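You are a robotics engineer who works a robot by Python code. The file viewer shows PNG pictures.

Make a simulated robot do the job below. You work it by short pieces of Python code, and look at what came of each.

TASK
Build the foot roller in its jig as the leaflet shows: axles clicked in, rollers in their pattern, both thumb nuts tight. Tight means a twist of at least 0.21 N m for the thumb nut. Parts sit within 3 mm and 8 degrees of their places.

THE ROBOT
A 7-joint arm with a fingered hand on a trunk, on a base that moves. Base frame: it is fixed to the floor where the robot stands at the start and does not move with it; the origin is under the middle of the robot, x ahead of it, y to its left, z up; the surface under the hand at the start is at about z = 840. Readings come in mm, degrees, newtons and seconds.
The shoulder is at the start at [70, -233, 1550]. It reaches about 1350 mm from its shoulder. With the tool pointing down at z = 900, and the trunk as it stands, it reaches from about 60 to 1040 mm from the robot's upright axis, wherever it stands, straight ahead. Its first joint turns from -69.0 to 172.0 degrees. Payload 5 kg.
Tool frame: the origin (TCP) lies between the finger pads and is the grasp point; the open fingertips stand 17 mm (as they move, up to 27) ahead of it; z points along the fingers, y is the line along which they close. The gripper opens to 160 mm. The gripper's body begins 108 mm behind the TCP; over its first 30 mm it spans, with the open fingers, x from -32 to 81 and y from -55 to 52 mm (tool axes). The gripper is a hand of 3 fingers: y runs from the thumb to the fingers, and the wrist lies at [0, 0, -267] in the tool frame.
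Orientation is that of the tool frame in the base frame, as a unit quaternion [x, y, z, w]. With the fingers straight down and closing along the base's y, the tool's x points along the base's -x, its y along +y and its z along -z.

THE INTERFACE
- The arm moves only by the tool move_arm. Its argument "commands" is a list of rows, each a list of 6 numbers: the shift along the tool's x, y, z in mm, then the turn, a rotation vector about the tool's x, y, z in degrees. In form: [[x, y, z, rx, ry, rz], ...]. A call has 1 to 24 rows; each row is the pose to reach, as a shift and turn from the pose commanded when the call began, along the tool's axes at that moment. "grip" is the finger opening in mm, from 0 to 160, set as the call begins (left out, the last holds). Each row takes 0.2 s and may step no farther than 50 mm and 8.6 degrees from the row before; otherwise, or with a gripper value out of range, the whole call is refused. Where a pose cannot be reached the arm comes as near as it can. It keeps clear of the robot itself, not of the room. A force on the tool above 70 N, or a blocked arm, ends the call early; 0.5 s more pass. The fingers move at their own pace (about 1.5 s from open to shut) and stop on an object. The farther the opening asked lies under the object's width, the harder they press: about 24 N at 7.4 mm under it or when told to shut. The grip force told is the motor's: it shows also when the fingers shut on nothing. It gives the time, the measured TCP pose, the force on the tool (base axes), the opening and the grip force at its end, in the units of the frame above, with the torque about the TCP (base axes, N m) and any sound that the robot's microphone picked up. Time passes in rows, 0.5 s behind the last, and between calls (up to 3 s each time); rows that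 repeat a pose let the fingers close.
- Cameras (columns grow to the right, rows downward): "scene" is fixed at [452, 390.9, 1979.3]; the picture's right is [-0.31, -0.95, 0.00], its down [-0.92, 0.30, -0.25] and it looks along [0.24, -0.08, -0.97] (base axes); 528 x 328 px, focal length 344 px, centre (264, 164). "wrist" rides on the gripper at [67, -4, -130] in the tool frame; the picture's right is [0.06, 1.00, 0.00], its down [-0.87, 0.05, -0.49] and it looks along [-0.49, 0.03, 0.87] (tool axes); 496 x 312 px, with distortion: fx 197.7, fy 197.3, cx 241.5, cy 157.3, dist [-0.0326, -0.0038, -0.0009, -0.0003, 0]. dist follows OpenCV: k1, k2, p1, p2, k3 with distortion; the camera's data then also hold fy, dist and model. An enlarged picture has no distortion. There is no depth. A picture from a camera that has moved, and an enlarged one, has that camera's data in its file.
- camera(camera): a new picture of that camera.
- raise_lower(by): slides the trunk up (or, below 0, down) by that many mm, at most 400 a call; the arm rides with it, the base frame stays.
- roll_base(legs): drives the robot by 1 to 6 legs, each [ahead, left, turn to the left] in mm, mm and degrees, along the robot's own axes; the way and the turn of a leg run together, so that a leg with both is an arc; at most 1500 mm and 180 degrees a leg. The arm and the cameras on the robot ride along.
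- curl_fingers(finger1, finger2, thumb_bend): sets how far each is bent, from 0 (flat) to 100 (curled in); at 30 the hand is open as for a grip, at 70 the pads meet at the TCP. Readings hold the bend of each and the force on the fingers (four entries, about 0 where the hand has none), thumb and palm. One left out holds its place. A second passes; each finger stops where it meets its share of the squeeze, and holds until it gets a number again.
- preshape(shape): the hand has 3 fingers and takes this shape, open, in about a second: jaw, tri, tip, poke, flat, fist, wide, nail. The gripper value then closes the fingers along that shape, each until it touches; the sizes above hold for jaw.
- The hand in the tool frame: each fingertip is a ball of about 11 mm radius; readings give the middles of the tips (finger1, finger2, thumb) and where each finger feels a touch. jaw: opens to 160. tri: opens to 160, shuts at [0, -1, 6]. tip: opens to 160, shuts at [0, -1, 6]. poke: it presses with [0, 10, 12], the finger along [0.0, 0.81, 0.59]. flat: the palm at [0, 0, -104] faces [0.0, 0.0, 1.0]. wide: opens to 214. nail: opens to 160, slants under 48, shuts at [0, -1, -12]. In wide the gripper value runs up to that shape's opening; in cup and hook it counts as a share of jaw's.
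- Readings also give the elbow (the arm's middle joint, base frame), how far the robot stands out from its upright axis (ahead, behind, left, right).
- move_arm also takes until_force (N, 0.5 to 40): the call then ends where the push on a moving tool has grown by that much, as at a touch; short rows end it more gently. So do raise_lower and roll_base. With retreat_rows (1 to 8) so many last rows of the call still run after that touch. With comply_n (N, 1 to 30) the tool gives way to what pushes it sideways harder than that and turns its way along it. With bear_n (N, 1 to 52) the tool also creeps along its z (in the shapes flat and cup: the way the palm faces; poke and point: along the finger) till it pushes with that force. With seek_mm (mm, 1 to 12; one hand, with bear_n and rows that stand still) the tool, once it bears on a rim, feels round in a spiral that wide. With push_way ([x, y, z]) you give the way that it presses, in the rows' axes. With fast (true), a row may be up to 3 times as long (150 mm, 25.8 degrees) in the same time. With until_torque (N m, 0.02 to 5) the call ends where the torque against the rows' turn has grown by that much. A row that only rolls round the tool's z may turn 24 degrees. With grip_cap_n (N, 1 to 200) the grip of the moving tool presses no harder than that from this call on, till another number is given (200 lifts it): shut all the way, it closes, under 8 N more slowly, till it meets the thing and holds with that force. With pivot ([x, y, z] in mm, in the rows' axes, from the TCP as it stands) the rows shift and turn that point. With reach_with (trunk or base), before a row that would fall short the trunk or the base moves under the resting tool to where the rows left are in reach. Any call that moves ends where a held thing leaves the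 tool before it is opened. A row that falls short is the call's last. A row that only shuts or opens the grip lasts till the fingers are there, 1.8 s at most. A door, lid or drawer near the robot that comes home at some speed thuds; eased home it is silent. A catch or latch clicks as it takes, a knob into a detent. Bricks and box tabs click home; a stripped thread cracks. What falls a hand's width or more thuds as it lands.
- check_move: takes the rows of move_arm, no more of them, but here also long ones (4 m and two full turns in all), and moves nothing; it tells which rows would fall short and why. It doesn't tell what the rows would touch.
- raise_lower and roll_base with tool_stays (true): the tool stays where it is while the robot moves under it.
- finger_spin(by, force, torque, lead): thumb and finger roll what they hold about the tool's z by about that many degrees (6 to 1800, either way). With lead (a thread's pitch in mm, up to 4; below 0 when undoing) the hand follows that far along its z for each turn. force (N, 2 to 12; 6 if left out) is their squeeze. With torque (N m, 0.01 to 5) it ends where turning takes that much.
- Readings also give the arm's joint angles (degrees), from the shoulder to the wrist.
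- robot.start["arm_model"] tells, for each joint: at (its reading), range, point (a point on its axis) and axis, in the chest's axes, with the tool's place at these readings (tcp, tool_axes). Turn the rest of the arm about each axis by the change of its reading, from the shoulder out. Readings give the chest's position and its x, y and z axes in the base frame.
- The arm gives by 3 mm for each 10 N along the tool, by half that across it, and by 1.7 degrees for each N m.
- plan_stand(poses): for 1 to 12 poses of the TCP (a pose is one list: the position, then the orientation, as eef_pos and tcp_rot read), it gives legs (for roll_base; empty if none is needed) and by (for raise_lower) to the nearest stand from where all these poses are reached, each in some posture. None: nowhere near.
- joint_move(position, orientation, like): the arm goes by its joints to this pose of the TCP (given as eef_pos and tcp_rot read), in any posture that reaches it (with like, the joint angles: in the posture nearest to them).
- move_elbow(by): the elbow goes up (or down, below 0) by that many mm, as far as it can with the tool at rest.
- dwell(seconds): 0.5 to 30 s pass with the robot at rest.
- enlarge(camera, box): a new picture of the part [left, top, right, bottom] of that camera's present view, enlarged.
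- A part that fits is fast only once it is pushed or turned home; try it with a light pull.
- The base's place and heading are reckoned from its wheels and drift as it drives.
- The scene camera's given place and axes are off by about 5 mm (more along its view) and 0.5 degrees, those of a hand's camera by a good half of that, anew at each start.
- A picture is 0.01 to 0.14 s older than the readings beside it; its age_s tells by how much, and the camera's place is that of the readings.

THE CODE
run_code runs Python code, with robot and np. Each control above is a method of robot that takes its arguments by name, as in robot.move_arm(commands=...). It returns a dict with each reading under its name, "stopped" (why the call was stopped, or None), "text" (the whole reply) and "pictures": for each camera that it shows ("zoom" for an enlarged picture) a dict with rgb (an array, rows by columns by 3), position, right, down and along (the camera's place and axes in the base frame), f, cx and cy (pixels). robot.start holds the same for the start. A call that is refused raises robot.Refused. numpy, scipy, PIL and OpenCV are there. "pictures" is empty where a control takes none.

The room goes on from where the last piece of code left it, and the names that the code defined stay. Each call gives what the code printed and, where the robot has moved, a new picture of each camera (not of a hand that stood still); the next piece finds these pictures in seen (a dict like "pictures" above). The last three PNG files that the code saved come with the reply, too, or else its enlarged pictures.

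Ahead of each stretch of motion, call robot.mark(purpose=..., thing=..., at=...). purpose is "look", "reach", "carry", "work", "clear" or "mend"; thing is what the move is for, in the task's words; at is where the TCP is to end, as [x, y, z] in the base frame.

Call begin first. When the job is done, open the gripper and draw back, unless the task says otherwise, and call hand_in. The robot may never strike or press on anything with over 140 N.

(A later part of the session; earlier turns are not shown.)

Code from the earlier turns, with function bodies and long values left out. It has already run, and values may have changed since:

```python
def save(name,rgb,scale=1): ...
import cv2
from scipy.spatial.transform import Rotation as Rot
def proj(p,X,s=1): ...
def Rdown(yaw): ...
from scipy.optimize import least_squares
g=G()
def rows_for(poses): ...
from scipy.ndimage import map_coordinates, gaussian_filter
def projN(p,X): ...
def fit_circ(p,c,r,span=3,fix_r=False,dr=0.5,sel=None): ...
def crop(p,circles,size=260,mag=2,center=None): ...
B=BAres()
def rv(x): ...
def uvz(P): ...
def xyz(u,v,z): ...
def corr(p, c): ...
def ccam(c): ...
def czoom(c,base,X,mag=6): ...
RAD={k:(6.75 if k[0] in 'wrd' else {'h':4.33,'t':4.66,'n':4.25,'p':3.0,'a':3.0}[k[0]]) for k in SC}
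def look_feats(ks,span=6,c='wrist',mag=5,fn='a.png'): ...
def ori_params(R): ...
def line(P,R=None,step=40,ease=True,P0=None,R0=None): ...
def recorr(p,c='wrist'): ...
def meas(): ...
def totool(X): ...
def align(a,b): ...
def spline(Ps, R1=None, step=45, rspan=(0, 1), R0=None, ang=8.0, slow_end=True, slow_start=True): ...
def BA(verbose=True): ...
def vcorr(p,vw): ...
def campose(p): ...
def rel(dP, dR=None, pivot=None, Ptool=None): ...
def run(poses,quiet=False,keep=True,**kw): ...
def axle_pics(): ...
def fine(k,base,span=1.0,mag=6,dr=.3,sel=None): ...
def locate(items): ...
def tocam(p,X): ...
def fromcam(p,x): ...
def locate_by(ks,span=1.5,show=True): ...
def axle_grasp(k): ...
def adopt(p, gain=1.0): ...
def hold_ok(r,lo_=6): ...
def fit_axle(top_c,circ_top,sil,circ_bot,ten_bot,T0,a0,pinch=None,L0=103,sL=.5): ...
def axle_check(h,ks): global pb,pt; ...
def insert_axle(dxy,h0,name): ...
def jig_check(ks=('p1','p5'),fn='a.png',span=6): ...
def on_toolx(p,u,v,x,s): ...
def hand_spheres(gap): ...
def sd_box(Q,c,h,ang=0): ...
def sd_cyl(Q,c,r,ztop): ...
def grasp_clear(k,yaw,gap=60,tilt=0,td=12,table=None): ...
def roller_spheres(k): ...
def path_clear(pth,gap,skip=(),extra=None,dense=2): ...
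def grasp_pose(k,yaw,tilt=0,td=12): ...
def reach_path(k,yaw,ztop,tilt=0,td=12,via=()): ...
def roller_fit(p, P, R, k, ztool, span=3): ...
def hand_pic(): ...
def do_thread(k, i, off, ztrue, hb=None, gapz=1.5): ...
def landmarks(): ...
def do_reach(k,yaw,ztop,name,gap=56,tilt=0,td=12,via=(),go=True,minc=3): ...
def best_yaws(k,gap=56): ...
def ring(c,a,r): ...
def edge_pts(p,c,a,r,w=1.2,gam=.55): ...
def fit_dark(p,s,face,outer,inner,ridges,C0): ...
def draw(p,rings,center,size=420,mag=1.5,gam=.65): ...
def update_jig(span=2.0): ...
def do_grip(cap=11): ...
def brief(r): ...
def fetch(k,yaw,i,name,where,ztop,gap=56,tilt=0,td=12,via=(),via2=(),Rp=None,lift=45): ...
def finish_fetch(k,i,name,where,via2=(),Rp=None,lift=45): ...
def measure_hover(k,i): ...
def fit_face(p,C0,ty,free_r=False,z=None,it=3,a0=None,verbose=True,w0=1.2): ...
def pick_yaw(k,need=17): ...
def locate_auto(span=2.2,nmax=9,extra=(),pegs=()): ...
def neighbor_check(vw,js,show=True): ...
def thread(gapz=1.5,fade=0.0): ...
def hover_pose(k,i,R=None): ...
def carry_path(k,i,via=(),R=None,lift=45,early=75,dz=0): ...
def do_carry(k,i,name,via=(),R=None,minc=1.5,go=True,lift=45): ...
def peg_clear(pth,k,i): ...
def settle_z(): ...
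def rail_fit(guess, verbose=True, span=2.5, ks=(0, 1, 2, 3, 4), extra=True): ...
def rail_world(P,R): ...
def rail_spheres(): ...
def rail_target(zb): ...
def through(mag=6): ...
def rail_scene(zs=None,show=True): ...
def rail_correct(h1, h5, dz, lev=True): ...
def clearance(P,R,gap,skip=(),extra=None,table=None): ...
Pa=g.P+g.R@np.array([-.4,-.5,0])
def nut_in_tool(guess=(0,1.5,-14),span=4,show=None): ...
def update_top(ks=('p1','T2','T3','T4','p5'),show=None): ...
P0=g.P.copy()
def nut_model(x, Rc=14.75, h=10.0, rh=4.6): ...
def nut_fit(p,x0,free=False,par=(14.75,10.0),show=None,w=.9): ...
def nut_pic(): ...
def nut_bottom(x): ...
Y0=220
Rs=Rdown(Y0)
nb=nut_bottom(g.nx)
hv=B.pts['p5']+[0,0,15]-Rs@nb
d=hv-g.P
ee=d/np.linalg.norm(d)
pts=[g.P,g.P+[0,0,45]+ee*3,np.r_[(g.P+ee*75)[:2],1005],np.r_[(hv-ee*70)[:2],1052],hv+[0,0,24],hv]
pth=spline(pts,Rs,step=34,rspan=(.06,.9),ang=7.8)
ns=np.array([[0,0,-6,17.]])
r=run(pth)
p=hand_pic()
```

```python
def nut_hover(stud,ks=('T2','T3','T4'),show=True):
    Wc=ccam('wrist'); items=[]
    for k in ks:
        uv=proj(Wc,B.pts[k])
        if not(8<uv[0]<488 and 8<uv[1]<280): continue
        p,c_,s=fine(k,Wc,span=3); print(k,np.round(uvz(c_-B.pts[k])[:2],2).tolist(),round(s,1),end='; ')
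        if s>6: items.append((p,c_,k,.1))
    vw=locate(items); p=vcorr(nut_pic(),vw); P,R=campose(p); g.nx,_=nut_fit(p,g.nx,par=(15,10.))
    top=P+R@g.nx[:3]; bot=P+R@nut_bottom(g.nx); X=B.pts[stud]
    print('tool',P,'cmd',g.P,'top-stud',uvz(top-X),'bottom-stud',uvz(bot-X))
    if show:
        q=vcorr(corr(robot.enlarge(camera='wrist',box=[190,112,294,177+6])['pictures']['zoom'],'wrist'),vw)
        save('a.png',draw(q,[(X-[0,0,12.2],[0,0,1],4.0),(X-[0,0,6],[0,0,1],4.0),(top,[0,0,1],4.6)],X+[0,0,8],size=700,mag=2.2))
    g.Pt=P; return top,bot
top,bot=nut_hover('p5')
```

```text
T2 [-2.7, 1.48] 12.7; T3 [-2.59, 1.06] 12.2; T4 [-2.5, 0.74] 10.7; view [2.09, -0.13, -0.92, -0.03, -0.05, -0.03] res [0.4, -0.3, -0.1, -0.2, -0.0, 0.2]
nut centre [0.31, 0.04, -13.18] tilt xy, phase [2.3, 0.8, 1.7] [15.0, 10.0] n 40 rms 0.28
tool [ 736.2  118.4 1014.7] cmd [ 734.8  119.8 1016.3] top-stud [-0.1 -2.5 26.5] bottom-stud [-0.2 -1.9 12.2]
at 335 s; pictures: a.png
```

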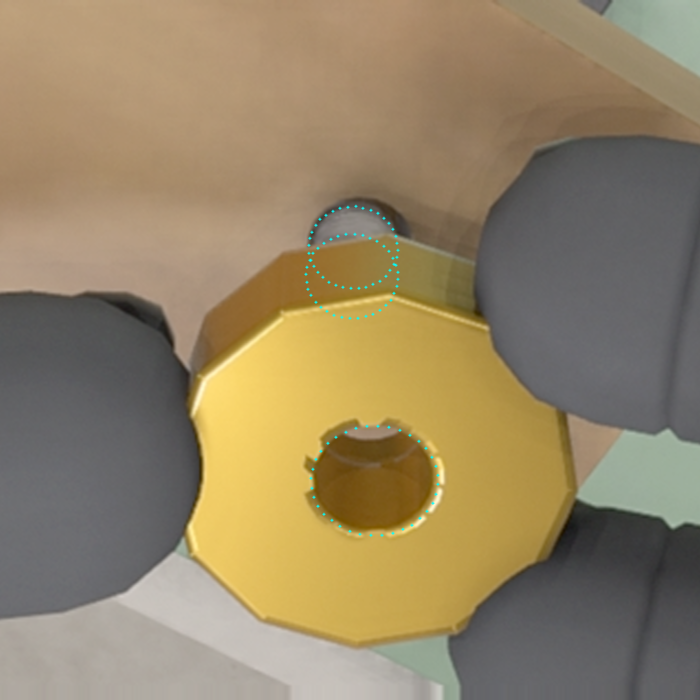

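```python
X=B.pts['p5']; d=np.r_[(X-(bot*.75+top*.25))[:2],0]; P0=g.P.copy()
r=run([(P0+d*.9-[0,0,3],g.R),(P0+d-[0,0,7],g.R),(P0+d-[0,0,10],g.R)])
top,bot=nut_hover('p5')
```

```text
t 336.4 pos [734.4, 122.2, 1006.0] F [-0.1, 0.2, -1.5] gap 17.6 ff [3.7, 3.9, 6.3] q [93.3, 66.3, -120.1, 121.0, -65.6, -12.7, -155.8] elbow v -341 z 1548  
   err [-0.1  0.3 -0.3] [0.15, -0.07, -0.38]
T2 [-2.76, 0.18] 13.0; T3 [-2.72, 0.23] 13.0; T4 [-2.61, 0.3] 11.1; view [2.61, 0.21, 0.18, 0.0, -0.03, -0.04] res [0.0, -0.3, 0.0, -0.3, 0.1, 0.3]
nut centre [0.33, -0.05, -13.4] tilt xy, phase [-1.0, 2.4, 0.6] [15.0, 10.0] n 39 rms 0.61
tool [ 736.4  120.2 1007. ] cmd [ 734.5  121.9 1006.3] top-stud [ 0.5 -0.6 19. ] bottom-stud [ 1.1 -0.6  4.7]
at 336 s; pictures: scene, wrist, a.png
```

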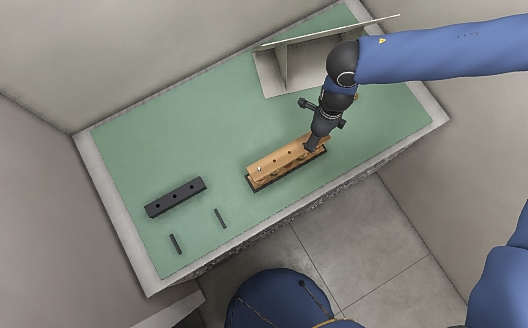

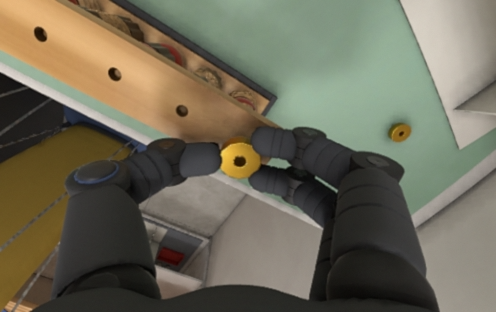

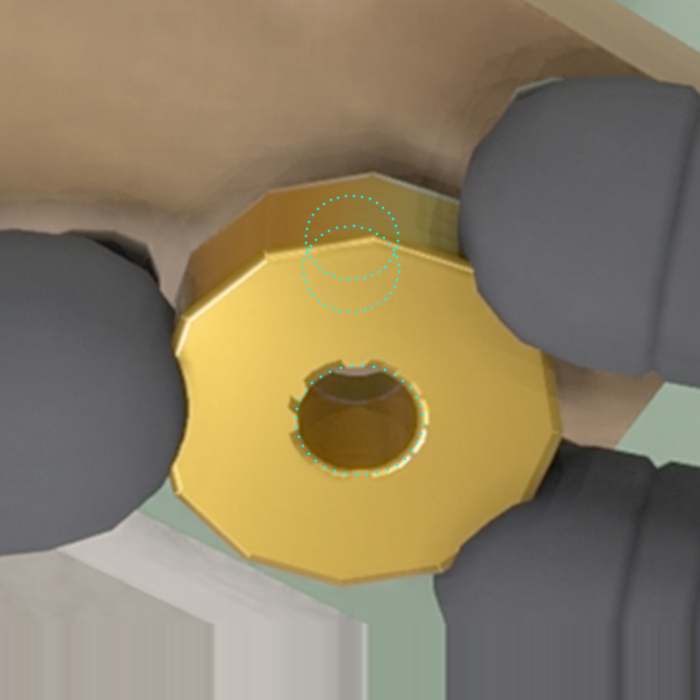

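```python
d=np.r_[(X-(bot*.5+top*.5))[:2],0]; P0=g.P.copy(); R0=g.R.copy(); g.xy=(P0+d)[:2]
r=run([(P0+d-[0,0,z],g.R) for z in (1.5,3,4.2,5.2,6.2,7.2,8.2,9.2,10.2,11.2)],until_force=2.5); print(r['text'])
top,bot=nut_hover('p5')
```

```text
t 338.7 pos [734.6, 121.6, 995.0] F [-0.5, -1.6, -0.9] gap 17.6 ff [3.5, 4.7, 6.1] q [92.2, 66.0, -120.2, 120.3, -64.7, -13.3, -156.2] elbow v -342 z 1540  
   err [ 1.  -0.7 -0.1] [0.25, -0.03, -0.12]
t: 338.7
eef_pos: [734.6, 121.6, 995.0]
tcp_rot: [0.94, 0.341, 0.001, -0.002]
ft_force: [-0.5, -1.6, -0.9]
wrist_torque: [0.0, 0.02, -0.04]
finger_gap: 17.6
grasp_force: 8.1
shape: nail
bend: [72.0, 71.0, 55.0]
finger forces: [3.5, 4.7, 0.0, 0.0, 6.1, 0.0]
fingertips: [[14.9, 17.0, -12.3], [-14.7, 18.0, -12.6], [-0.2, -23.0, -12.8]]
touch: [[9.8, 10.1, -12.5], [-7.9, 13.2, -12.2], [-1.5, -12.9, -13.7]]
joint angles: [92.2, 66.0, -120.2, 120.3, -64.7, -13.3, -156.2]
elbow: [580.0, -227.0, 1540.3]
joints allow a turn about the tool's z of: [330.0, -10.0]
trunk travel left (down, up): [-942.0, -2.0]
robot x, y, heading: [101.8, 419.5, 12.3]
stands out: [645.0, 280.0, 280.0, 836.0]
chest position: [109.9, 411.8, 1551.4]
chest axes: [[0.9767, 0.2144, -0.0033], [-0.2144, 0.9767, 0.0055], [0.0045, -0.0047, 1.0]]
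T2 [-0.06, 1.29] 12.6; T3 [-0.05, 1.11] 13.0; T4 [-0.02, 0.97] 9.8; view [0.05, -0.86, -0.35, -0.03, -0.01, 0.0] res [0.1, -0.0, 0.0, -0.0, 0.0, 0.1]
nut centre [-0.09, 0.07, -12.3] tilt xy, phase [1.7, 3.0, 1.4] [15.0, 10.0] n 39 rms 0.27
tool [736.1 120.7 995.9] cmd [733.6 122.3 995.1] top-stud [-0.  -0.4  6.8] bottom-stud [ 0.4  0.3 -7.5]
at 339 s; pictures: scene, wrist, a.png
```

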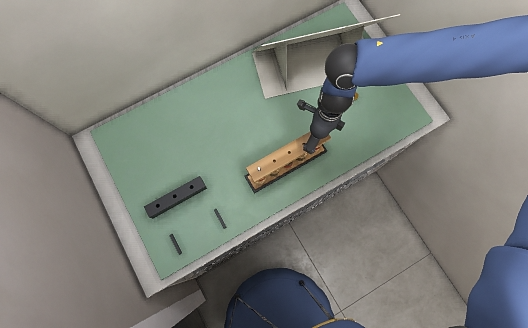

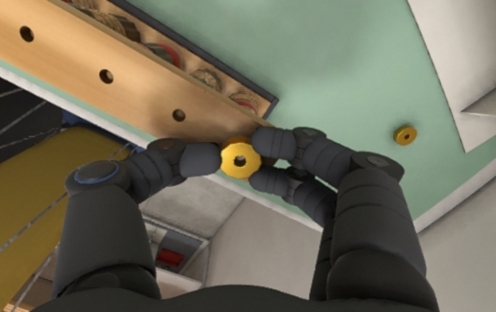

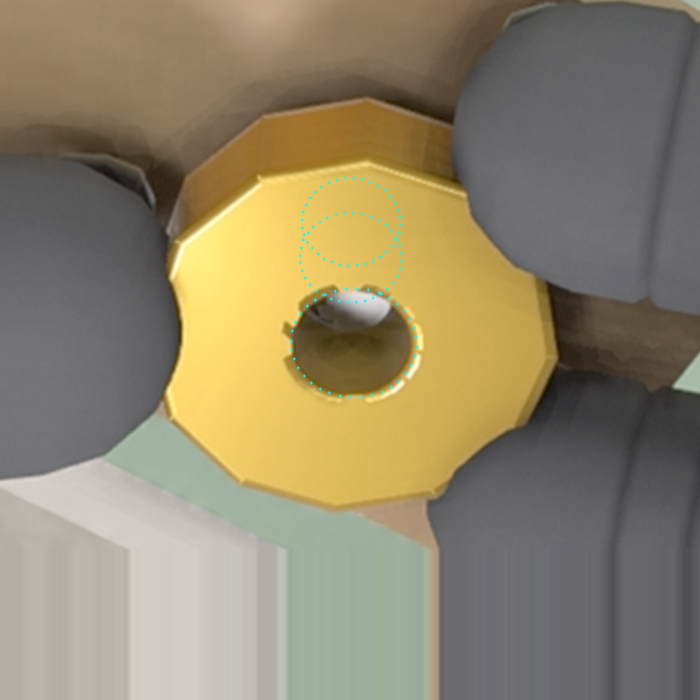

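```python
P0=g.P.copy(); d=np.r_[(X-top)[:2]*.6,0]; g.xy=(P0+d)[:2]
r=run([(P0+d-[0,0,z],g.R) for z in (.8,1.6,2.4,3.2,4,4.8,5.6,6.4)],until_force=2.5)
for k in ['finger_gap','finger forces','fingertips','touch','wrist_torque']: print(k,r.get(k))
print([l for l in r['text'].split('\n') if 'sound' in l or 'heard' in l or 'stop' in l])
top,bot=nut_hover('p5')
```

```text
t 339.7 pos [734.2, 121.5, 995.4] F [1.0, -0.7, -2.4] gap 17.2 ff [3.7, 4.2, 5.4] q [92.2, 66.1, -120.2, 120.4, -64.7, -13.3, -156.2] elbow v -341 z 1544 STOPPED stopped in row 3: the force on the tool changed by as much as was asked; the commanded pose now lies on the row's line, as far along as the tool got 
   err [ 0.6 -1.1  6.7] [0.25, -0.03, -0.38]
finger_gap 17.2
finger forces [3.7, 4.2, 0.0, 0.0, 5.4, 0.0]
fingertips [[14.9, 17.0, -12.3], [-14.7, 18.0, -12.6], [-0.2, -23.0, -12.8]]
touch [[10.1, 11.1, -12.0], [-7.1, 13.4, -12.3], [-0.8, -12.4, -13.1]]
wrist_torque [0.0, 0.02, -0.02]
["stopped in row 3: the force on the tool changed by as much as was asked; the commanded pose now lies on the row's line, as far along as the tool got"]
T2 [-0.55, 2.12] 12.9; T3 [-0.55, 1.64] 12.4; T4 [-0.6, 1.23] 9.6; view [0.29, -0.96, -1.05, -0.03, -0.02, 0.02] res [0.2, 0.2, -0.1, 0.1, 0.1, -0.2]
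nut centre [-0.08, 0.08, -11.82] tilt xy, phase [1.1, 2.8, 1.4] [15.0, 10.0] n 39 rms 0.24
tool [735.9 120.4 995.7] cmd [734.2 121.5 995.4] top-stud [-0.3 -0.6  6.1] bottom-stud [ 0.2 -0.1 -8.2]
at 340 s; pictures: scene, wrist, a.png
```

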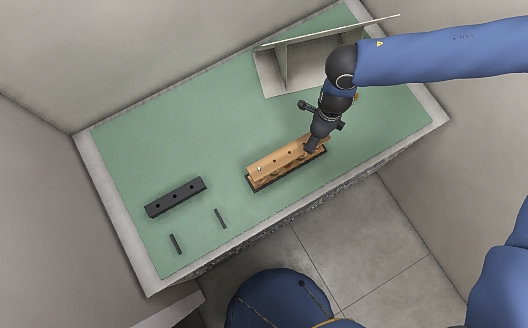

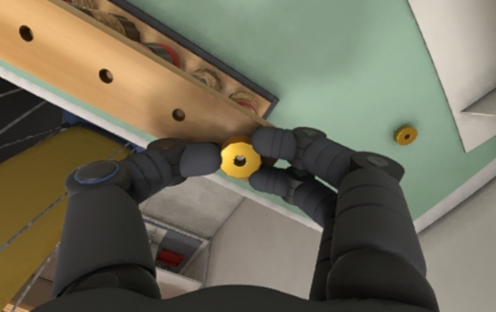

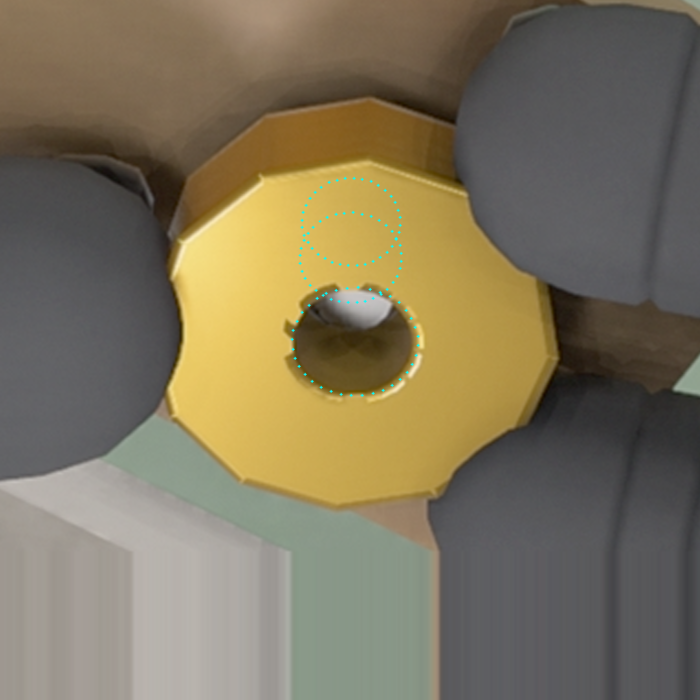

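```python
g.R=R0.copy(); g.P=np.r_[g.xy,995.1]; g.yaw=220.
def turn_rows(ang,dz,step=24.,ease=True,d0=(0,0,0),d1=(0,0,0)):
    # clockwise from above for ang>0; dz sinks evenly; d0 is a shift made in the first rows, d1 one spread over the turn
    if ease and abs(ang)>2*step:
        n=int(np.ceil((abs(ang)-1.0*step)/step)); w=np.r_[.55,np.ones(n),.45]
    else: w=np.ones(int(np.ceil(abs(ang)/step)))
    t=np.cumsum(w)/w.sum()
    return [(g.P+np.array(d0,float)*min(1,(i+1)/2)+np.array(d1,float)*x-[0,0,dz*x],Rdown(g.yaw-ang*x)) for i,x in enumerate(t)]
def turn(ang,dz,step=23.9,d0=(0,0,0),d1=(0,0,0),ease=True,**kw):
    rows=turn_rows(ang,dz,step,ease,d0,d1); P0=g.P.copy(); y0=g.yaw
    cmd=[list(g.R.T@(P_-g.P))+[0,0,0] for P_,R_ in rows]; 
    A=np.unwrap([0]+[Rot.from_matrix(g.R.T@R_).as_rotvec()[2] for P_,R_ in rows])[1:]
    cmd=[[round(float(v),3) for v in c[:5]]+[round(float(np.degrees(a)),2)] for c,a in zip(cmd,A)]
    r=robot.move_arm(commands=cmd,**kw); g.last=r; g.log.append(r['text'])
    if r['stopped']:
        Rm=Rot.from_quat(r['tcp_rot']).as_matrix(); y=np.degrees(np.arctan2(-Rm[1,0],-Rm[0,0])); ye=102-(r['joint angles'][6]+38); y+=360*round((ye-y)/360)
        fr=np.clip((y0-y)/ang,0,1); g.yaw=y; g.P=P0+np.array(d0,float)+np.array(d1,float)*fr-[0,0,dz*fr]
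    else: g.yaw=y0-ang; g.P=rows[-1][0]
    g.R=Rdown(g.yaw); brief(r); print('   yaw %.1f'%g.yaw,'torque',r['wrist_torque'],'range',r["joints allow a turn about the tool's z of"],[l for l in r['text'].split('\n') if 'sound' in l or 'hear' in l])
    return r
robot.mark(purpose='work',thing='thumb nut',at=np.r_[X[:2],991].round().tolist())
try:
    r=turn(118,118/360*1.25,d0=(0,0,-1.0),until_torque=.12)
except robot.Refused as e_: print('refused',e_)
top,bot=nut_hover('p5',ks=('T2','T3','T4','p1'))
jig_check(('p1','T2','T3','T4'),fn=None,span=3)
```

```text
t 341.4 pos [734.9, 121.3, 995.3] F [1.7, -4.1, -0.8] gap 17.1 ff [5.1, 3.0, 6.4] q [87.8, 67.0, -114.3, 120.3, -67.2, -14.0, -38.6] elbow v -345 z 1525  
   yaw 102.0 torque [0.08, 0.01, 0.03] range [210.0, -130.0] []
T2 [1.68, 1.53] 11.2; T3 [1.12, 1.07] 12.8; T4 [0.53, 0.77] 11.8; view [0.09, 0.01, -0.66, -0.04, -0.01, 0.4] res [1.9, -0.3, 0.2, 0.2, -2.0, -0.0]
nut centre [0.95, 0.11, -12.85] tilt xy, phase [2.4, 1.8, -2.8] [15.0, 10.0] n 42 rms 0.35
tool [735.4 122.  994.8] cmd [733.6 122.6 993.7] top-stud [-0.5  0.1  6.2] bottom-stud [ 0.1 -0.2 -8.1]
p1 [-0.14, 0.07, 0.0] 13.0
T2 [-0.21, 0.08, 0.0] 12.1
T3 [-0.32, 0.01, 0.0] 11.8
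T4 [-0.43, 0.06, 0.0] 11.3
at 341 s; pictures: scene, wrist, a.png
```

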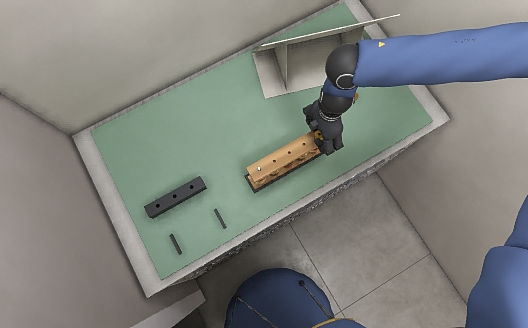

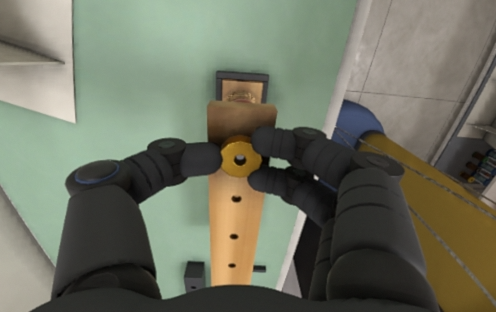

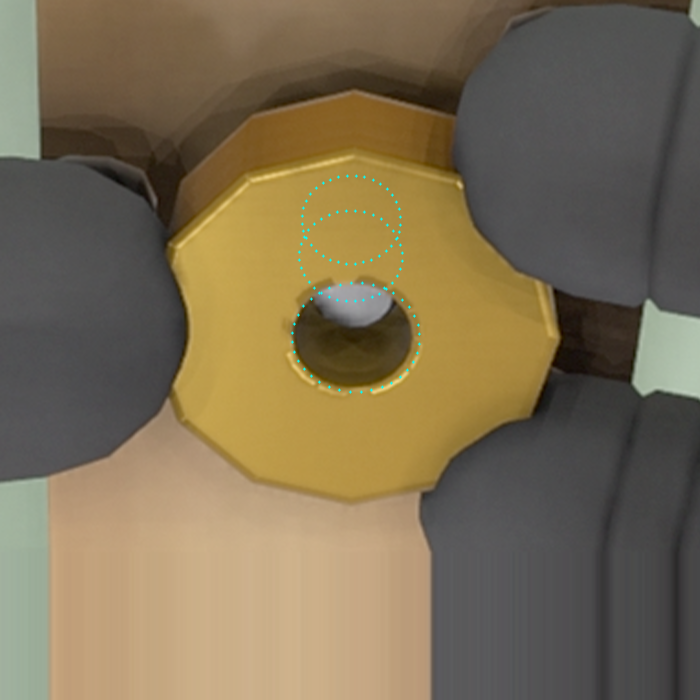

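```python
def stud_depth(show=None):
    # depth of the stud's flat tip under the nut's top face, from one wrist picture
    p=nut_pic(); P,R=campose(p); x,_=nut_fit(p,np.r_[g.nx[:3],0,0,np.nan],par=(15,10.)); top=P+R@x[:3]
    c_,_,s=fit_circ(p,top,4.45,span=1,fix_r=True,dr=.25)
    tc=(p['position']-c_)[:2]; tc/=np.linalg.norm(tc); img=[gaussian_filter(np.asarray(p['rgb'],float)[...,k],0.7) for k in range(3)]
    A=np.radians(np.linspace(-40,40,15))+np.arctan2(-tc[1],-tc[0]); D=np.c_[np.cos(A),np.sin(A),np.zeros(15)]; out=[]
    for h in np.arange(0,9,.05):
        f=lambda r_:(lambda uv:map_coordinates(img[2],[uv[:,1],uv[:,0]],order=1).mean())(projN(p,c_-[0,0,h]+D*r_))
        out.append((f(2.85)-f(3.2),h))
    print('stud tip under nut top: %.2f (%.0f)'%max(out)[::-1]); h=max(out)[1]
    if show: save(show,draw(p,[(c_,[0,0,1],4.45),(c_-[0,0,h],[0,0,1],3.03)],c_,size=600,mag=2.4))
    g.nx=x; return h
h0=stud_depth('b.png')
r=turn(198,198/360*1.25,d0=xyz(.3,-1.5,0),until_torque=.12)
h1=stud_depth('a.png')
jig_check(('p1','T2','T3','T4'),fn=None,span=3)
```

```text
nut centre [0.99, 0.07, -12.97] tilt xy, phase [2.2, 2.1, 27.3] [15.0, 10.0] n 41 rms 0.38
stud tip under nut top: 6.75 (44)
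t 343.9 pos [735.0, 122.5, 994.3] F [-1.0, 1.1, -1.0] gap 17.1 ff [3.9, 3.1, 6.2] q [80.8, 67.9, -105.4, 119.9, -70.7, -15.1, 158.3] elbow v -348 z 1506  
   yaw -96.0 torque [-0.05, 0.02, 0.05] range [10.0, -330.0] []
nut centre [1.08, -0.55, -13.38] tilt xy, phase [-1.7, 4.0, -5.7] [15.0, 10.0] n 41 rms 0.34
stud tip under nut top: 6.05 (35)
p1 [0.1, -0.19, 0.0] 12.9
T2 [0.19, -0.17, 0.0] 12.1
T3 [0.34, -0.2, 0.0] 11.7
T4 [0.41, -0.15, 0.0] 11.3
at 344 s; pictures: scene, wrist, b.png, a.png
```

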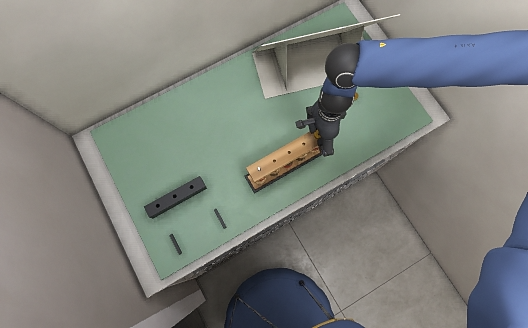

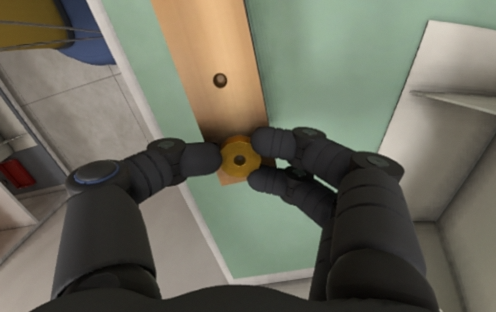

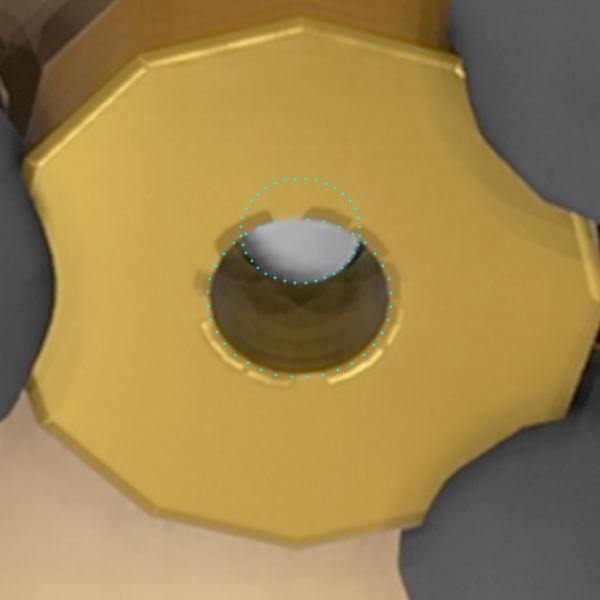

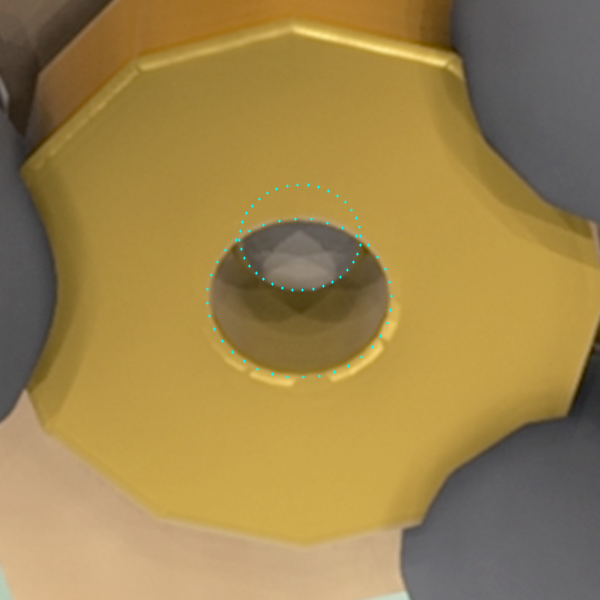

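```python
def hold(n=1,**kw):
    r=robot.move_arm(commands=[[0]*6]*n,**kw); g.last=r; g.log.append(r['text']); return r
def regrip(to=220,cap=9,d1=(0,0,0),gap=29):
    r=hold(grip=gap)
    r=turn(g.yaw-to,0,d1=d1); assert not r['stopped'] and max(r['finger forces'])<1
    r=hold(grip=0,grip_cap_n=cap); print('   grip',r['finger_gap'],r['finger forces'],r['ft_force']); return r
print(g.P,g.yaw)
regrip(d1=(-.5,.45,.8))
h=stud_depth()
r=turn(314,314/360*1.25,until_torque=.1)
h=stud_depth('a.png'); jig_check(('p1','T2','T4'),fn=None,span=3)
```

```text
[734.2 121.1 993. ] -96.0
t 349.0 pos [735.3, 121.6, 997.2] F [-0.8, 0.0, 0.5] gap 27.0 ff [0.1, 0.0, 0.0] q [91.7, 66.1, -119.5, 120.4, -65.2, -13.6, -156.4] elbow v -341 z 1541  
   yaw 220.0 torque [-0.04, 0.0, 0.0] range [330.0, -10.0] []
   grip 17.7 [3.0, 2.8, 0.1, 0.0, 8.0, 0.1] [-0.6, 2.3, -0.6]
nut centre [0.36, 0.72, -10.45] tilt xy, phase [2.6, 2.2, 11.1] [15.0, 10.0] n 42 rms 0.24
stud tip under nut top: 6.25 (49)
t 354.0 pos [735.4, 121.4, 994.4] F [-1.5, -1.0, 1.5] gap 17.1 ff [4.6, 4.2, 8.2] q [80.7, 67.7, -105.3, 119.8, -70.9, -15.2, 156.8] elbow v -351 z 1504  
   yaw -94.0 torque [0.05, -0.04, 0.0] range [10.0, -330.0] []
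nut centre [1.08, 0.41, -12.32] tilt xy, phase [-1.5, 4.0, 7.7] [15.0, 10.0] n 43 rms 0.23
stud tip under nut top: 4.95 (43)
p1 [0.79, -0.05, 0.0] 12.9
T2 [0.9, -0.03, 0.0] 12.2
T4 [1.14, -0.02, 0.0] 11.3
at 354 s; pictures: scene, wrist, a.png
```

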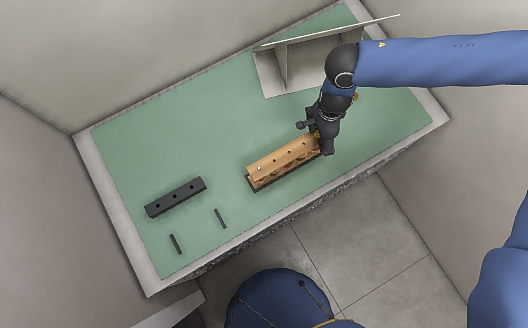

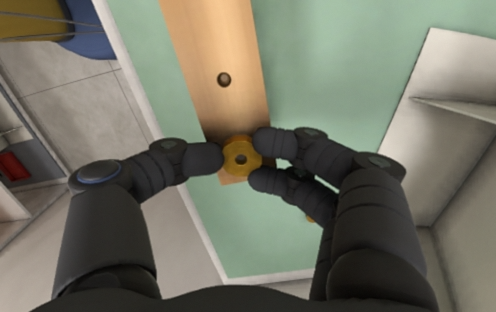

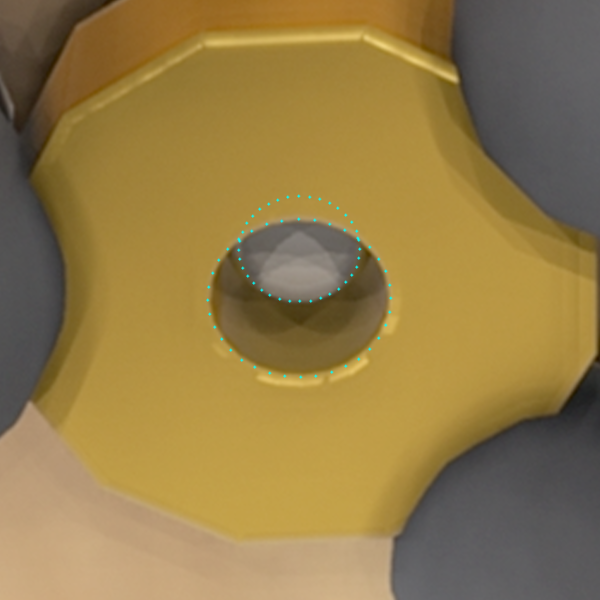

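```python
regrip(d1=xyz(-.3,0.3,-1.0))
h=stud_depth()
r=turn(314,.2,d1=xyz(-.7,-.3,0),until_torque=.1)
h=stud_depth('a.png'); jig_check(('p1','T4'),fn=None,span=3); print(g.P,r.get('touch'))
```

```text
t 359.0 pos [734.9, 121.3, 993.8] F [-0.3, 0.1, 0.0] gap 28.6 ff [0.1, 0.0, 0.0] q [92.0, 66.0, -120.2, 120.4, -64.7, -13.7, -156.6] elbow v -340 z 1542  
   yaw 220.0 torque [0.0, -0.02, 0.01] range [330.0, -10.0] []
   grip 18.4 [1.8, 1.6, 0.0, 0.0, 3.3, 0.0] [-0.5, -0.7, 0.3]
nut centre [0.79, -0.25, -11.7] tilt xy, phase [2.1, 2.5, 22.7] [15.0, 10.0] n 44 rms 0.34
stud tip under nut top: 5.05 (86)
t 363.8 pos [732.9, 121.4, 993.3] F [2.0, -2.5, 0.7] gap 16.1 ff [5.3, 4.9, 6.9] q [80.1, 68.0, -104.8, 120.0, -70.8, -15.3, 156.4] elbow v -349 z 1500  
   yaw -94.0 torque [0.01, 0.01, -0.01] range [10.0, -330.0] []
nut centre [1.06, 0.01, -12.68] tilt xy, phase [-1.7, 3.9, 19.6] [15.0, 10.0] n 39 rms 0.31
stud tip under nut top: 3.90 (65)
p1 [-0.15, 0.07, 0.0] 13.0
T4 [-0.44, 0.07, 0.0] 11.4
[732.7 121.4 991.5] [[8.7, 11.9, -11.8], [-8.6, 11.1, -11.8], [-0.6, -12.9, -12.4]]
at 364 s; pictures: scene, wrist, a.png
```

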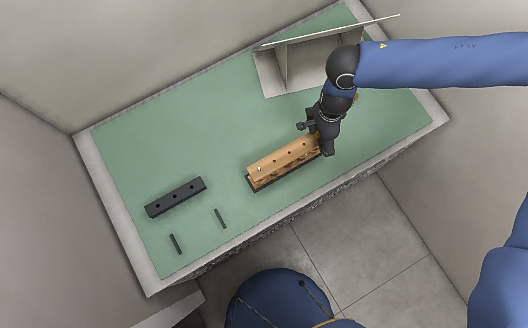

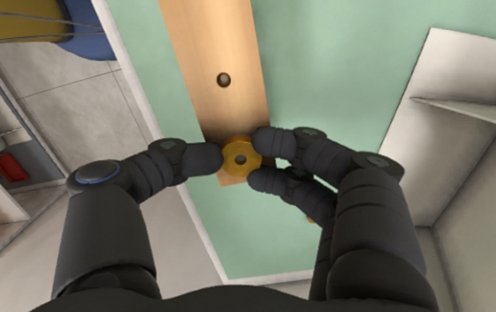

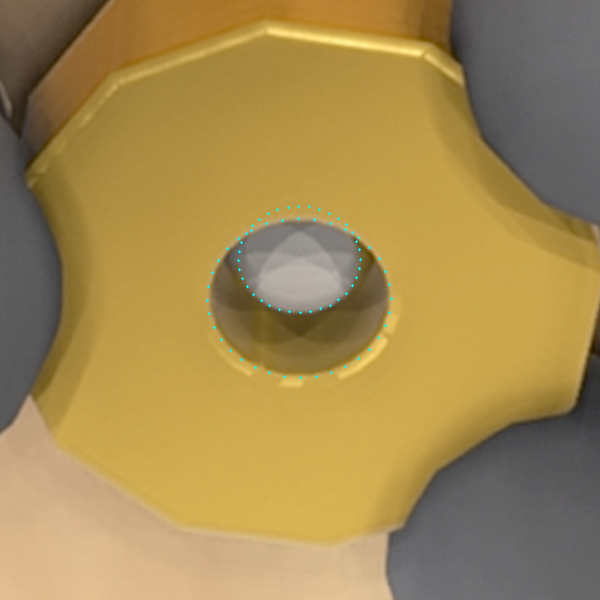

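```python
regrip(d1=(.7,.1,-.6))
h=stud_depth()
r=turn(314,.4,d1=(0,-.5,0),until_torque=.1)
h=stud_depth('a.png'); jig_check(('p1','T4'),fn=None,span=3); print(g.P,r.get('touch'))
```

```text
t 368.7 pos [734.2, 121.6, 993.4] F [0.3, -1.1, 0.4] gap 29.5 ff [0.1, 0.0, 0.0] q [91.3, 66.1, -119.3, 120.1, -65.0, -13.4, -157.0] elbow v -344 z 1539  
   yaw 220.0 torque [-0.02, 0.02, 0.0] range [330.0, -10.0] []
   grip 17.7 [2.0, 1.7, 0.0, 0.1, 3.7, 0.0] [-0.6, 0.5, -0.3]
nut centre [-0.04, -1.56, -11.01] tilt xy, phase [0.9, 3.1, 4.8] [15.0, 10.0] n 41 rms 0.28
stud tip under nut top: 3.80 (138)
t 373.6 pos [734.2, 119.9, 991.8] F [-0.7, 1.7, -1.1] gap 16.1 ff [5.4, 3.8, 8.3] q [80.1, 67.8, -104.9, 119.8, -70.8, -15.4, 156.2] elbow v -352 z 1502  
   yaw -94.0 torque [0.0, 0.02, 0.03] range [10.0, -330.0] []
nut centre [0.81, -0.71, -12.96] tilt xy, phase [-2.0, 4.2, 2.9] [15.0, 10.0] n 39 rms 0.27
stud tip under nut top: 2.75 (80)
p1 [-0.11, -0.35, 0.0] 13.1
T4 [-0.41, -0.36, 0.0] 11.2
[733.4 121.  990.5] [[9.5, 10.2, -11.8], [-10.6, 9.3, -11.9], [1.3, -13.9, -12.9]]
at 374 s; pictures: scene, wrist, a.png
```

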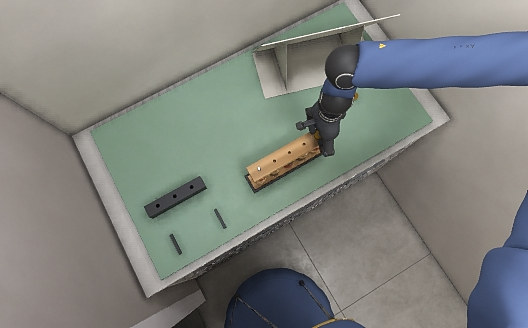

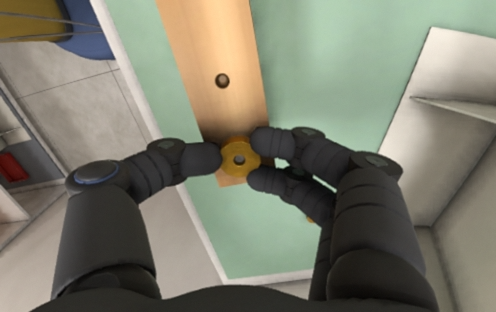

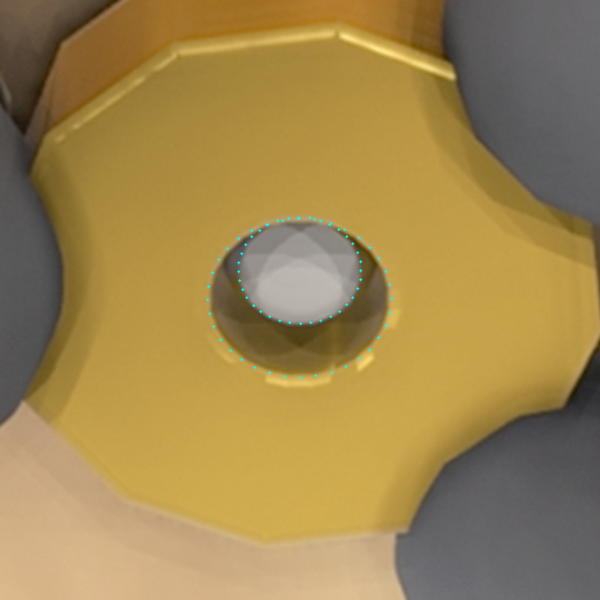

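```python
regrip(d1=(0,.4,-.4))
h=stud_depth()
r=turn(314,-.4,step=16,until_torque=.09)
h=stud_depth('a.png'); jig_check(('p1','T4'),fn=None,span=3); print(g.P,r.get('touch'))
```

```text
t 378.5 pos [734.2, 119.7, 992.0] F [0.2, 0.2, 0.7] gap 27.7 ff [0.0, 0.1, 0.1] q [91.8, 65.9, -120.1, 120.1, -64.9, -13.5, -156.5] elbow v -339 z 1542  
   yaw 220.0 torque [-0.01, 0.01, 0.0] range [330.0, -10.0] []
   grip 19.2 [2.2, 1.6, 0.1, 0.0, 3.6, 0.1] [-0.5, -0.1, 0.5]
nut centre [0.58, 0.36, -10.84] tilt xy, phase [1.8, 2.9, 17.2] [15.0, 10.0] n 42 rms 0.26
stud tip under nut top: 2.95 (134)
t 383.9 pos [733.4, 122.3, 991.5] F [-1.8, 0.1, 1.8] gap 17.6 ff [2.7, 8.8, 9.6] q [82.0, 67.8, -107.5, 119.8, -69.5, -14.8, 95.5] elbow v -347 z 1506 STOPPED stopped in row 18: the torque grew by the amount asked; the commanded pose is now the measured one 
   yaw -33.2 torque [0.02, -0.03, -0.06] range [70.0, -270.0] []
nut centre [1.09, 0.02, -11.63] tilt xy, phase [-0.7, -21.0, 9.1] [15.0, 10.0] n 38 rms 0.84
stud tip under nut top: 8.10 (4)
p1 [0.92, -0.73, 0.0] 13.0
T4 [1.11, -0.59, 0.0] 9.2
[733.4 121.4 990.4] [[7.4, 13.3, -13.4], [-11.7, 11.9, -11.2], [-0.5, -13.0, -13.0]]
at 384 s; pictures: scene, wrist, a.png
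```

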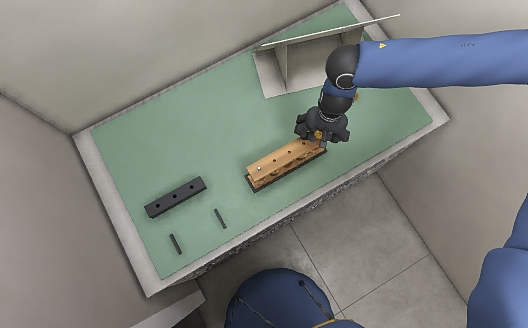

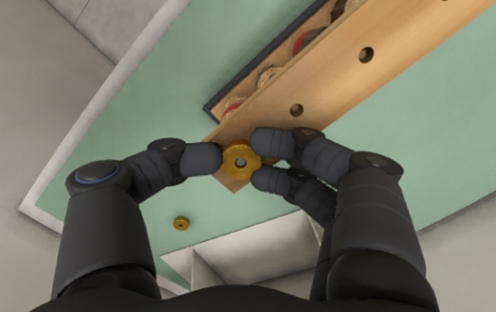

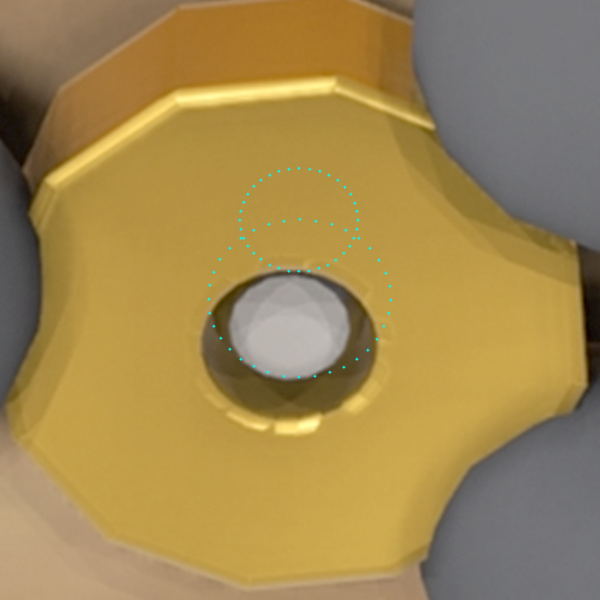

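```python
r=hold(grip=30)
r=turn(g.yaw-102,0)
def nut_now(show=None,z=-12.3):
    p=nut_pic(); P,R=campose(p); c_,_,s=fit_circ(p,P+R@np.array([0,0,z]),4.45,span=4.5,fix_r=True,dr=.3); g.nx=np.r_[R.T@(c_-P),0,.05,0]
    h=stud_depth(show); print('   world phase %.1f'%((np.degrees(g.nx[5])-g.yaw)%30)); return h
nut_now('a.png'); top,bot=nut_hover('p5',show=False); jig_check(('p1','T2','T4'),fn=None,span=3)
```

```text
t 388.2 pos [732.9, 121.5, 993.6] F [0.3, 0.6, -0.3] gap 29.9 ff [0.1, 0.0, 0.9] q [86.4, 67.1, -112.8, 120.0, -67.8, -14.1, -39.1] elbow v -347 z 1523  
   yaw 102.0 torque [0.01, 0.0, -0.01] range [210.0, -130.0] []
nut centre [1.41, -2.86, -8.87] tilt xy, phase [0.3, 2.9, 13.3] [15.0, 10.0] n 63 rms 1.20
stud tip under nut top: 1.90 (108)
   world phase 1.3
T2 [0.7, 0.47] 11.7; T3 [0.83, 0.26] 12.6; T4 [0.93, 0.13] 12.2; view [-0.94, -0.03, -0.26, -0.02, 0.01, -0.05] res [-0.7, -0.3, 0.1, 0.1, 0.7, 0.1]
nut centre [1.23, -2.86, -8.51] tilt xy, phase [-0.1, 2.8, 19.7] [15.0, 10.0] n 63 rms 0.70
tool [732.9 121.8 994.2] cmd [733.4 121.4 990.4] top-stud [0.  0.1 1.3] bottom-stud [ -0.1  -0.5 -13. ]
p1 [0.45, -0.77, 0.0] 13.0
T2 [0.43, -0.63, 0.0] 12.3
T4 [0.59, -0.62, 0.0] 11.3
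at 388 s; pictures: scene, wrist, a.png
```

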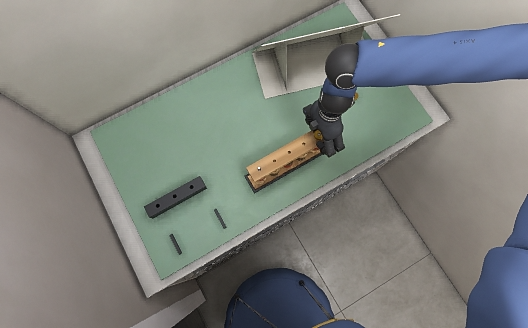

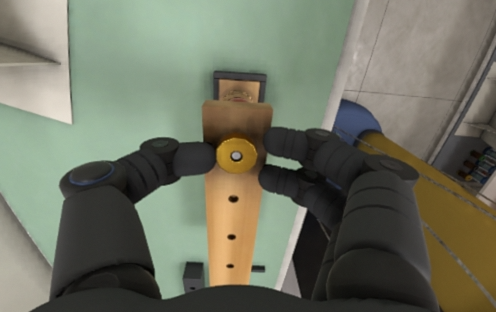

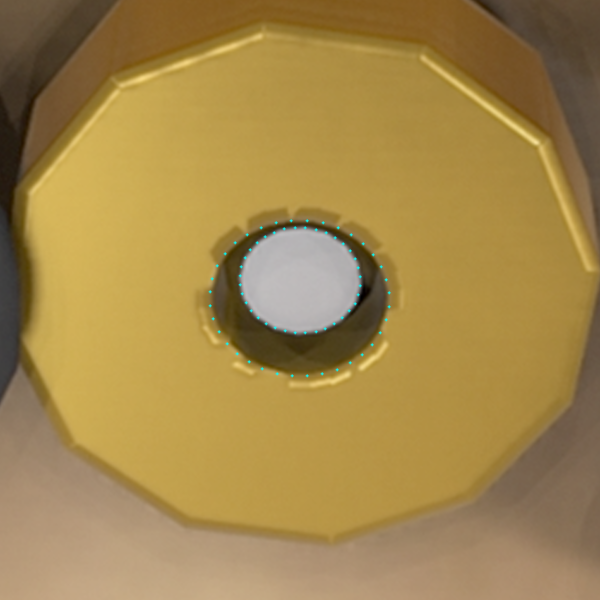

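```python
d=g.R@np.array([.8,-2.5,3.1]); r=run([(g.P+d*.6,g.R),(g.P+d,g.R)],until_force=4); assert not r['stopped']
nut_now()
r=hold(4,grip=0,grip_cap_n=22)
for k in ['finger_gap','grasp_force','finger forces','fingertips','touch','ft_force','wrist_torque']: print(k,r.get(k))
nut_now('a.png'); jig_check(('p1','T4'),fn=None,span=3)
```

```text
t 388.9 pos [735.5, 120.9, 990.0] F [0.5, 0.5, -0.4] gap 29.9 ff [0.0, 0.0, 0.1] q [86.1, 66.9, -112.8, 119.5, -67.6, -14.1, -39.4] elbow v -347 z 1518  
   err [-0.5 -0.2  2.7] [0.04, 0.41, -0.14]
nut centre [0.4, -0.38, -12.24] tilt xy, phase [2.0, 2.0, 20.4] [15.0, 10.0] n 68 rms 0.73
stud tip under nut top: 2.00 (104)
   world phase 8.4
finger_gap 17.9
grasp_force 21.8
finger forces [8.8, 8.5, 0.0, 0.1, 16.8, 0.1]
fingertips [[15.6, 18.0, -12.3], [-14.9, 16.6, -11.4], [0.7, -22.9, -13.4]]
touch [[9.2, 11.9, -11.2], [-11.0, 10.3, -13.4], [1.5, -13.9, -14.4]]
ft_force [0.8, 0.0, 0.1]
wrist_torque [-0.02, 0.01, 0.1]
nut centre [0.66, 0.09, -12.71] tilt xy, phase [3.4, 1.6, 21.3] [15.0, 10.0] n 40 rms 0.29
stud tip under nut top: 1.90 (107)
   world phase 9.3
p1 [0.5, -0.79, 0.0] 12.9
T4 [0.59, -0.63, 0.0] 11.3
at 391 s; pictures: scene, wrist, a.png
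```

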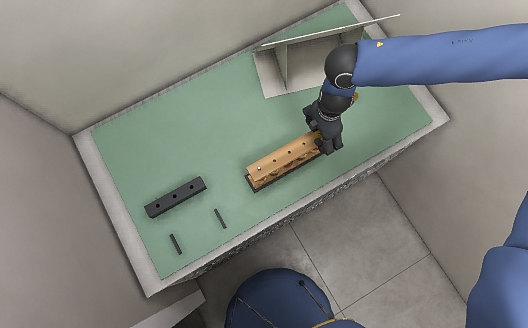

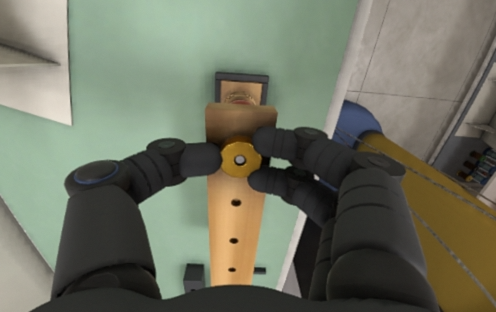

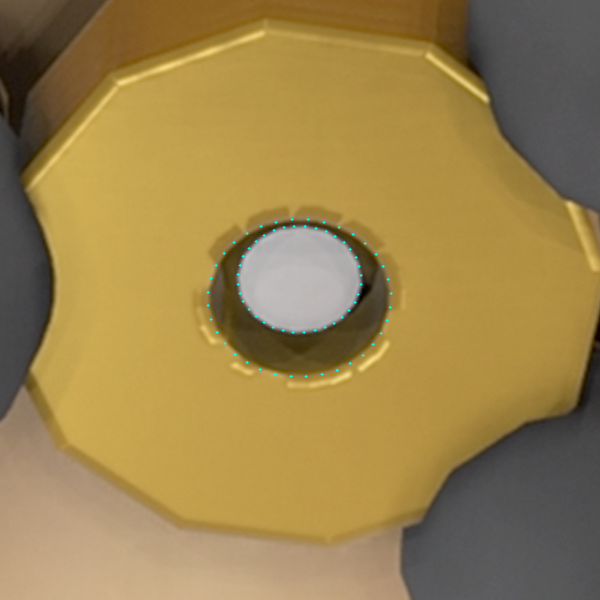

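```python
def tq_step(a,guard=.3):
    r=turn(a,0,step=2.5,ease=False,until_torque=guard); print('   ff',r['finger forces'],r['fingertips'],r.get('touch')); return r
r=tq_step(7.5); nut_now('a.png'); jig_check(('p1','T4'),fn=None,span=3)
```

```text
t 391.6 pos [735.6, 120.7, 990.2] F [-1.3, 0.2, -0.4] gap 16.9 ff [13.5, 11.0, 20.5] q [85.6, 67.0, -112.1, 119.6, -67.8, -14.4, -32.4] elbow v -344 z 1518  
   yaw 94.5 torque [-0.02, -0.01, 0.23] range [200.0, -140.0] []
   ff [13.5, 11.0, 0.0, 0.1, 20.5, 0.0] [[14.5, 16.3, -11.8], [-14.9, 18.3, -11.3], [0.2, -22.9, -12.9]] [[10.7, 11.4, -11.5], [-10.4, 11.1, -12.3], [-0.1, -14.2, -12.9]]
nut centre [-0.04, 0.12, -10.9] tilt xy, phase [2.5, 2.4, 14.8] [15.0, 10.0] n 44 rms 0.37
stud tip under nut top: 1.75 (109)
   world phase 10.3
p1 [0.98, -0.9, 0.0] 13.0
T4 [1.11, -0.75, 0.0] 11.3
at 392 s; pictures: scene, wrist, a.png
```

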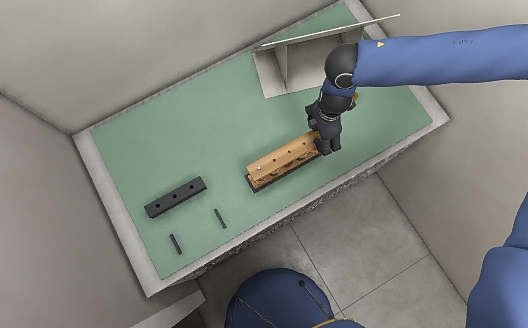

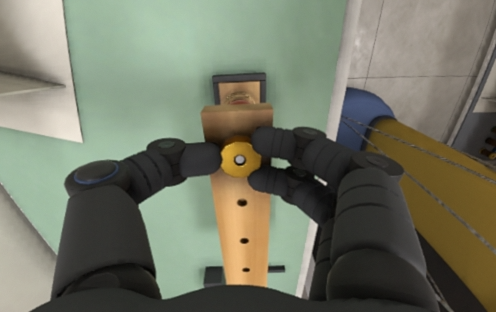

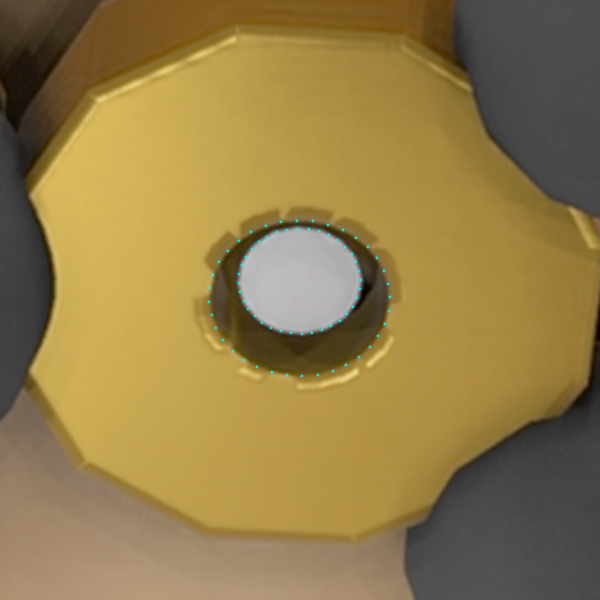

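```python
r=tq_step(5,guard=.2); nut_now('a.png'); jig_check(('p1','T4'),fn=None,span=3)
```

```text
t 392.2 pos [735.3, 120.4, 990.0] F [-0.2, 1.0, -0.9] gap 16.4 ff [13.0, 12.3, 19.2] q [85.3, 67.1, -111.7, 119.5, -68.0, -14.3, -27.6] elbow v -345 z 1519  
   yaw 89.5 torque [0.02, 0.01, 0.15] range [200.0, -140.0] []
   ff [13.0, 12.3, 0.0, 0.0, 19.2, 0.0] [[14.5, 16.3, -11.8], [-14.9, 18.3, -11.3], [0.2, -22.9, -12.9]] [[10.6, 9.7, -12.1], [-9.9, 12.3, -11.7], [-1.6, -14.5, -13.4]]
nut centre [-0.07, -0.01, -10.87] tilt xy, phase [2.4, 2.8, 11.4] [15.0, 10.0] n 40 rms 0.36
stud tip under nut top: 2.40 (123)
   world phase 11.9
p1 [0.91, -0.97, 0.0] 13.1
T4 [0.93, -0.82, 0.0] 11.3
at 392 s; pictures: scene, wrist, a.png
```

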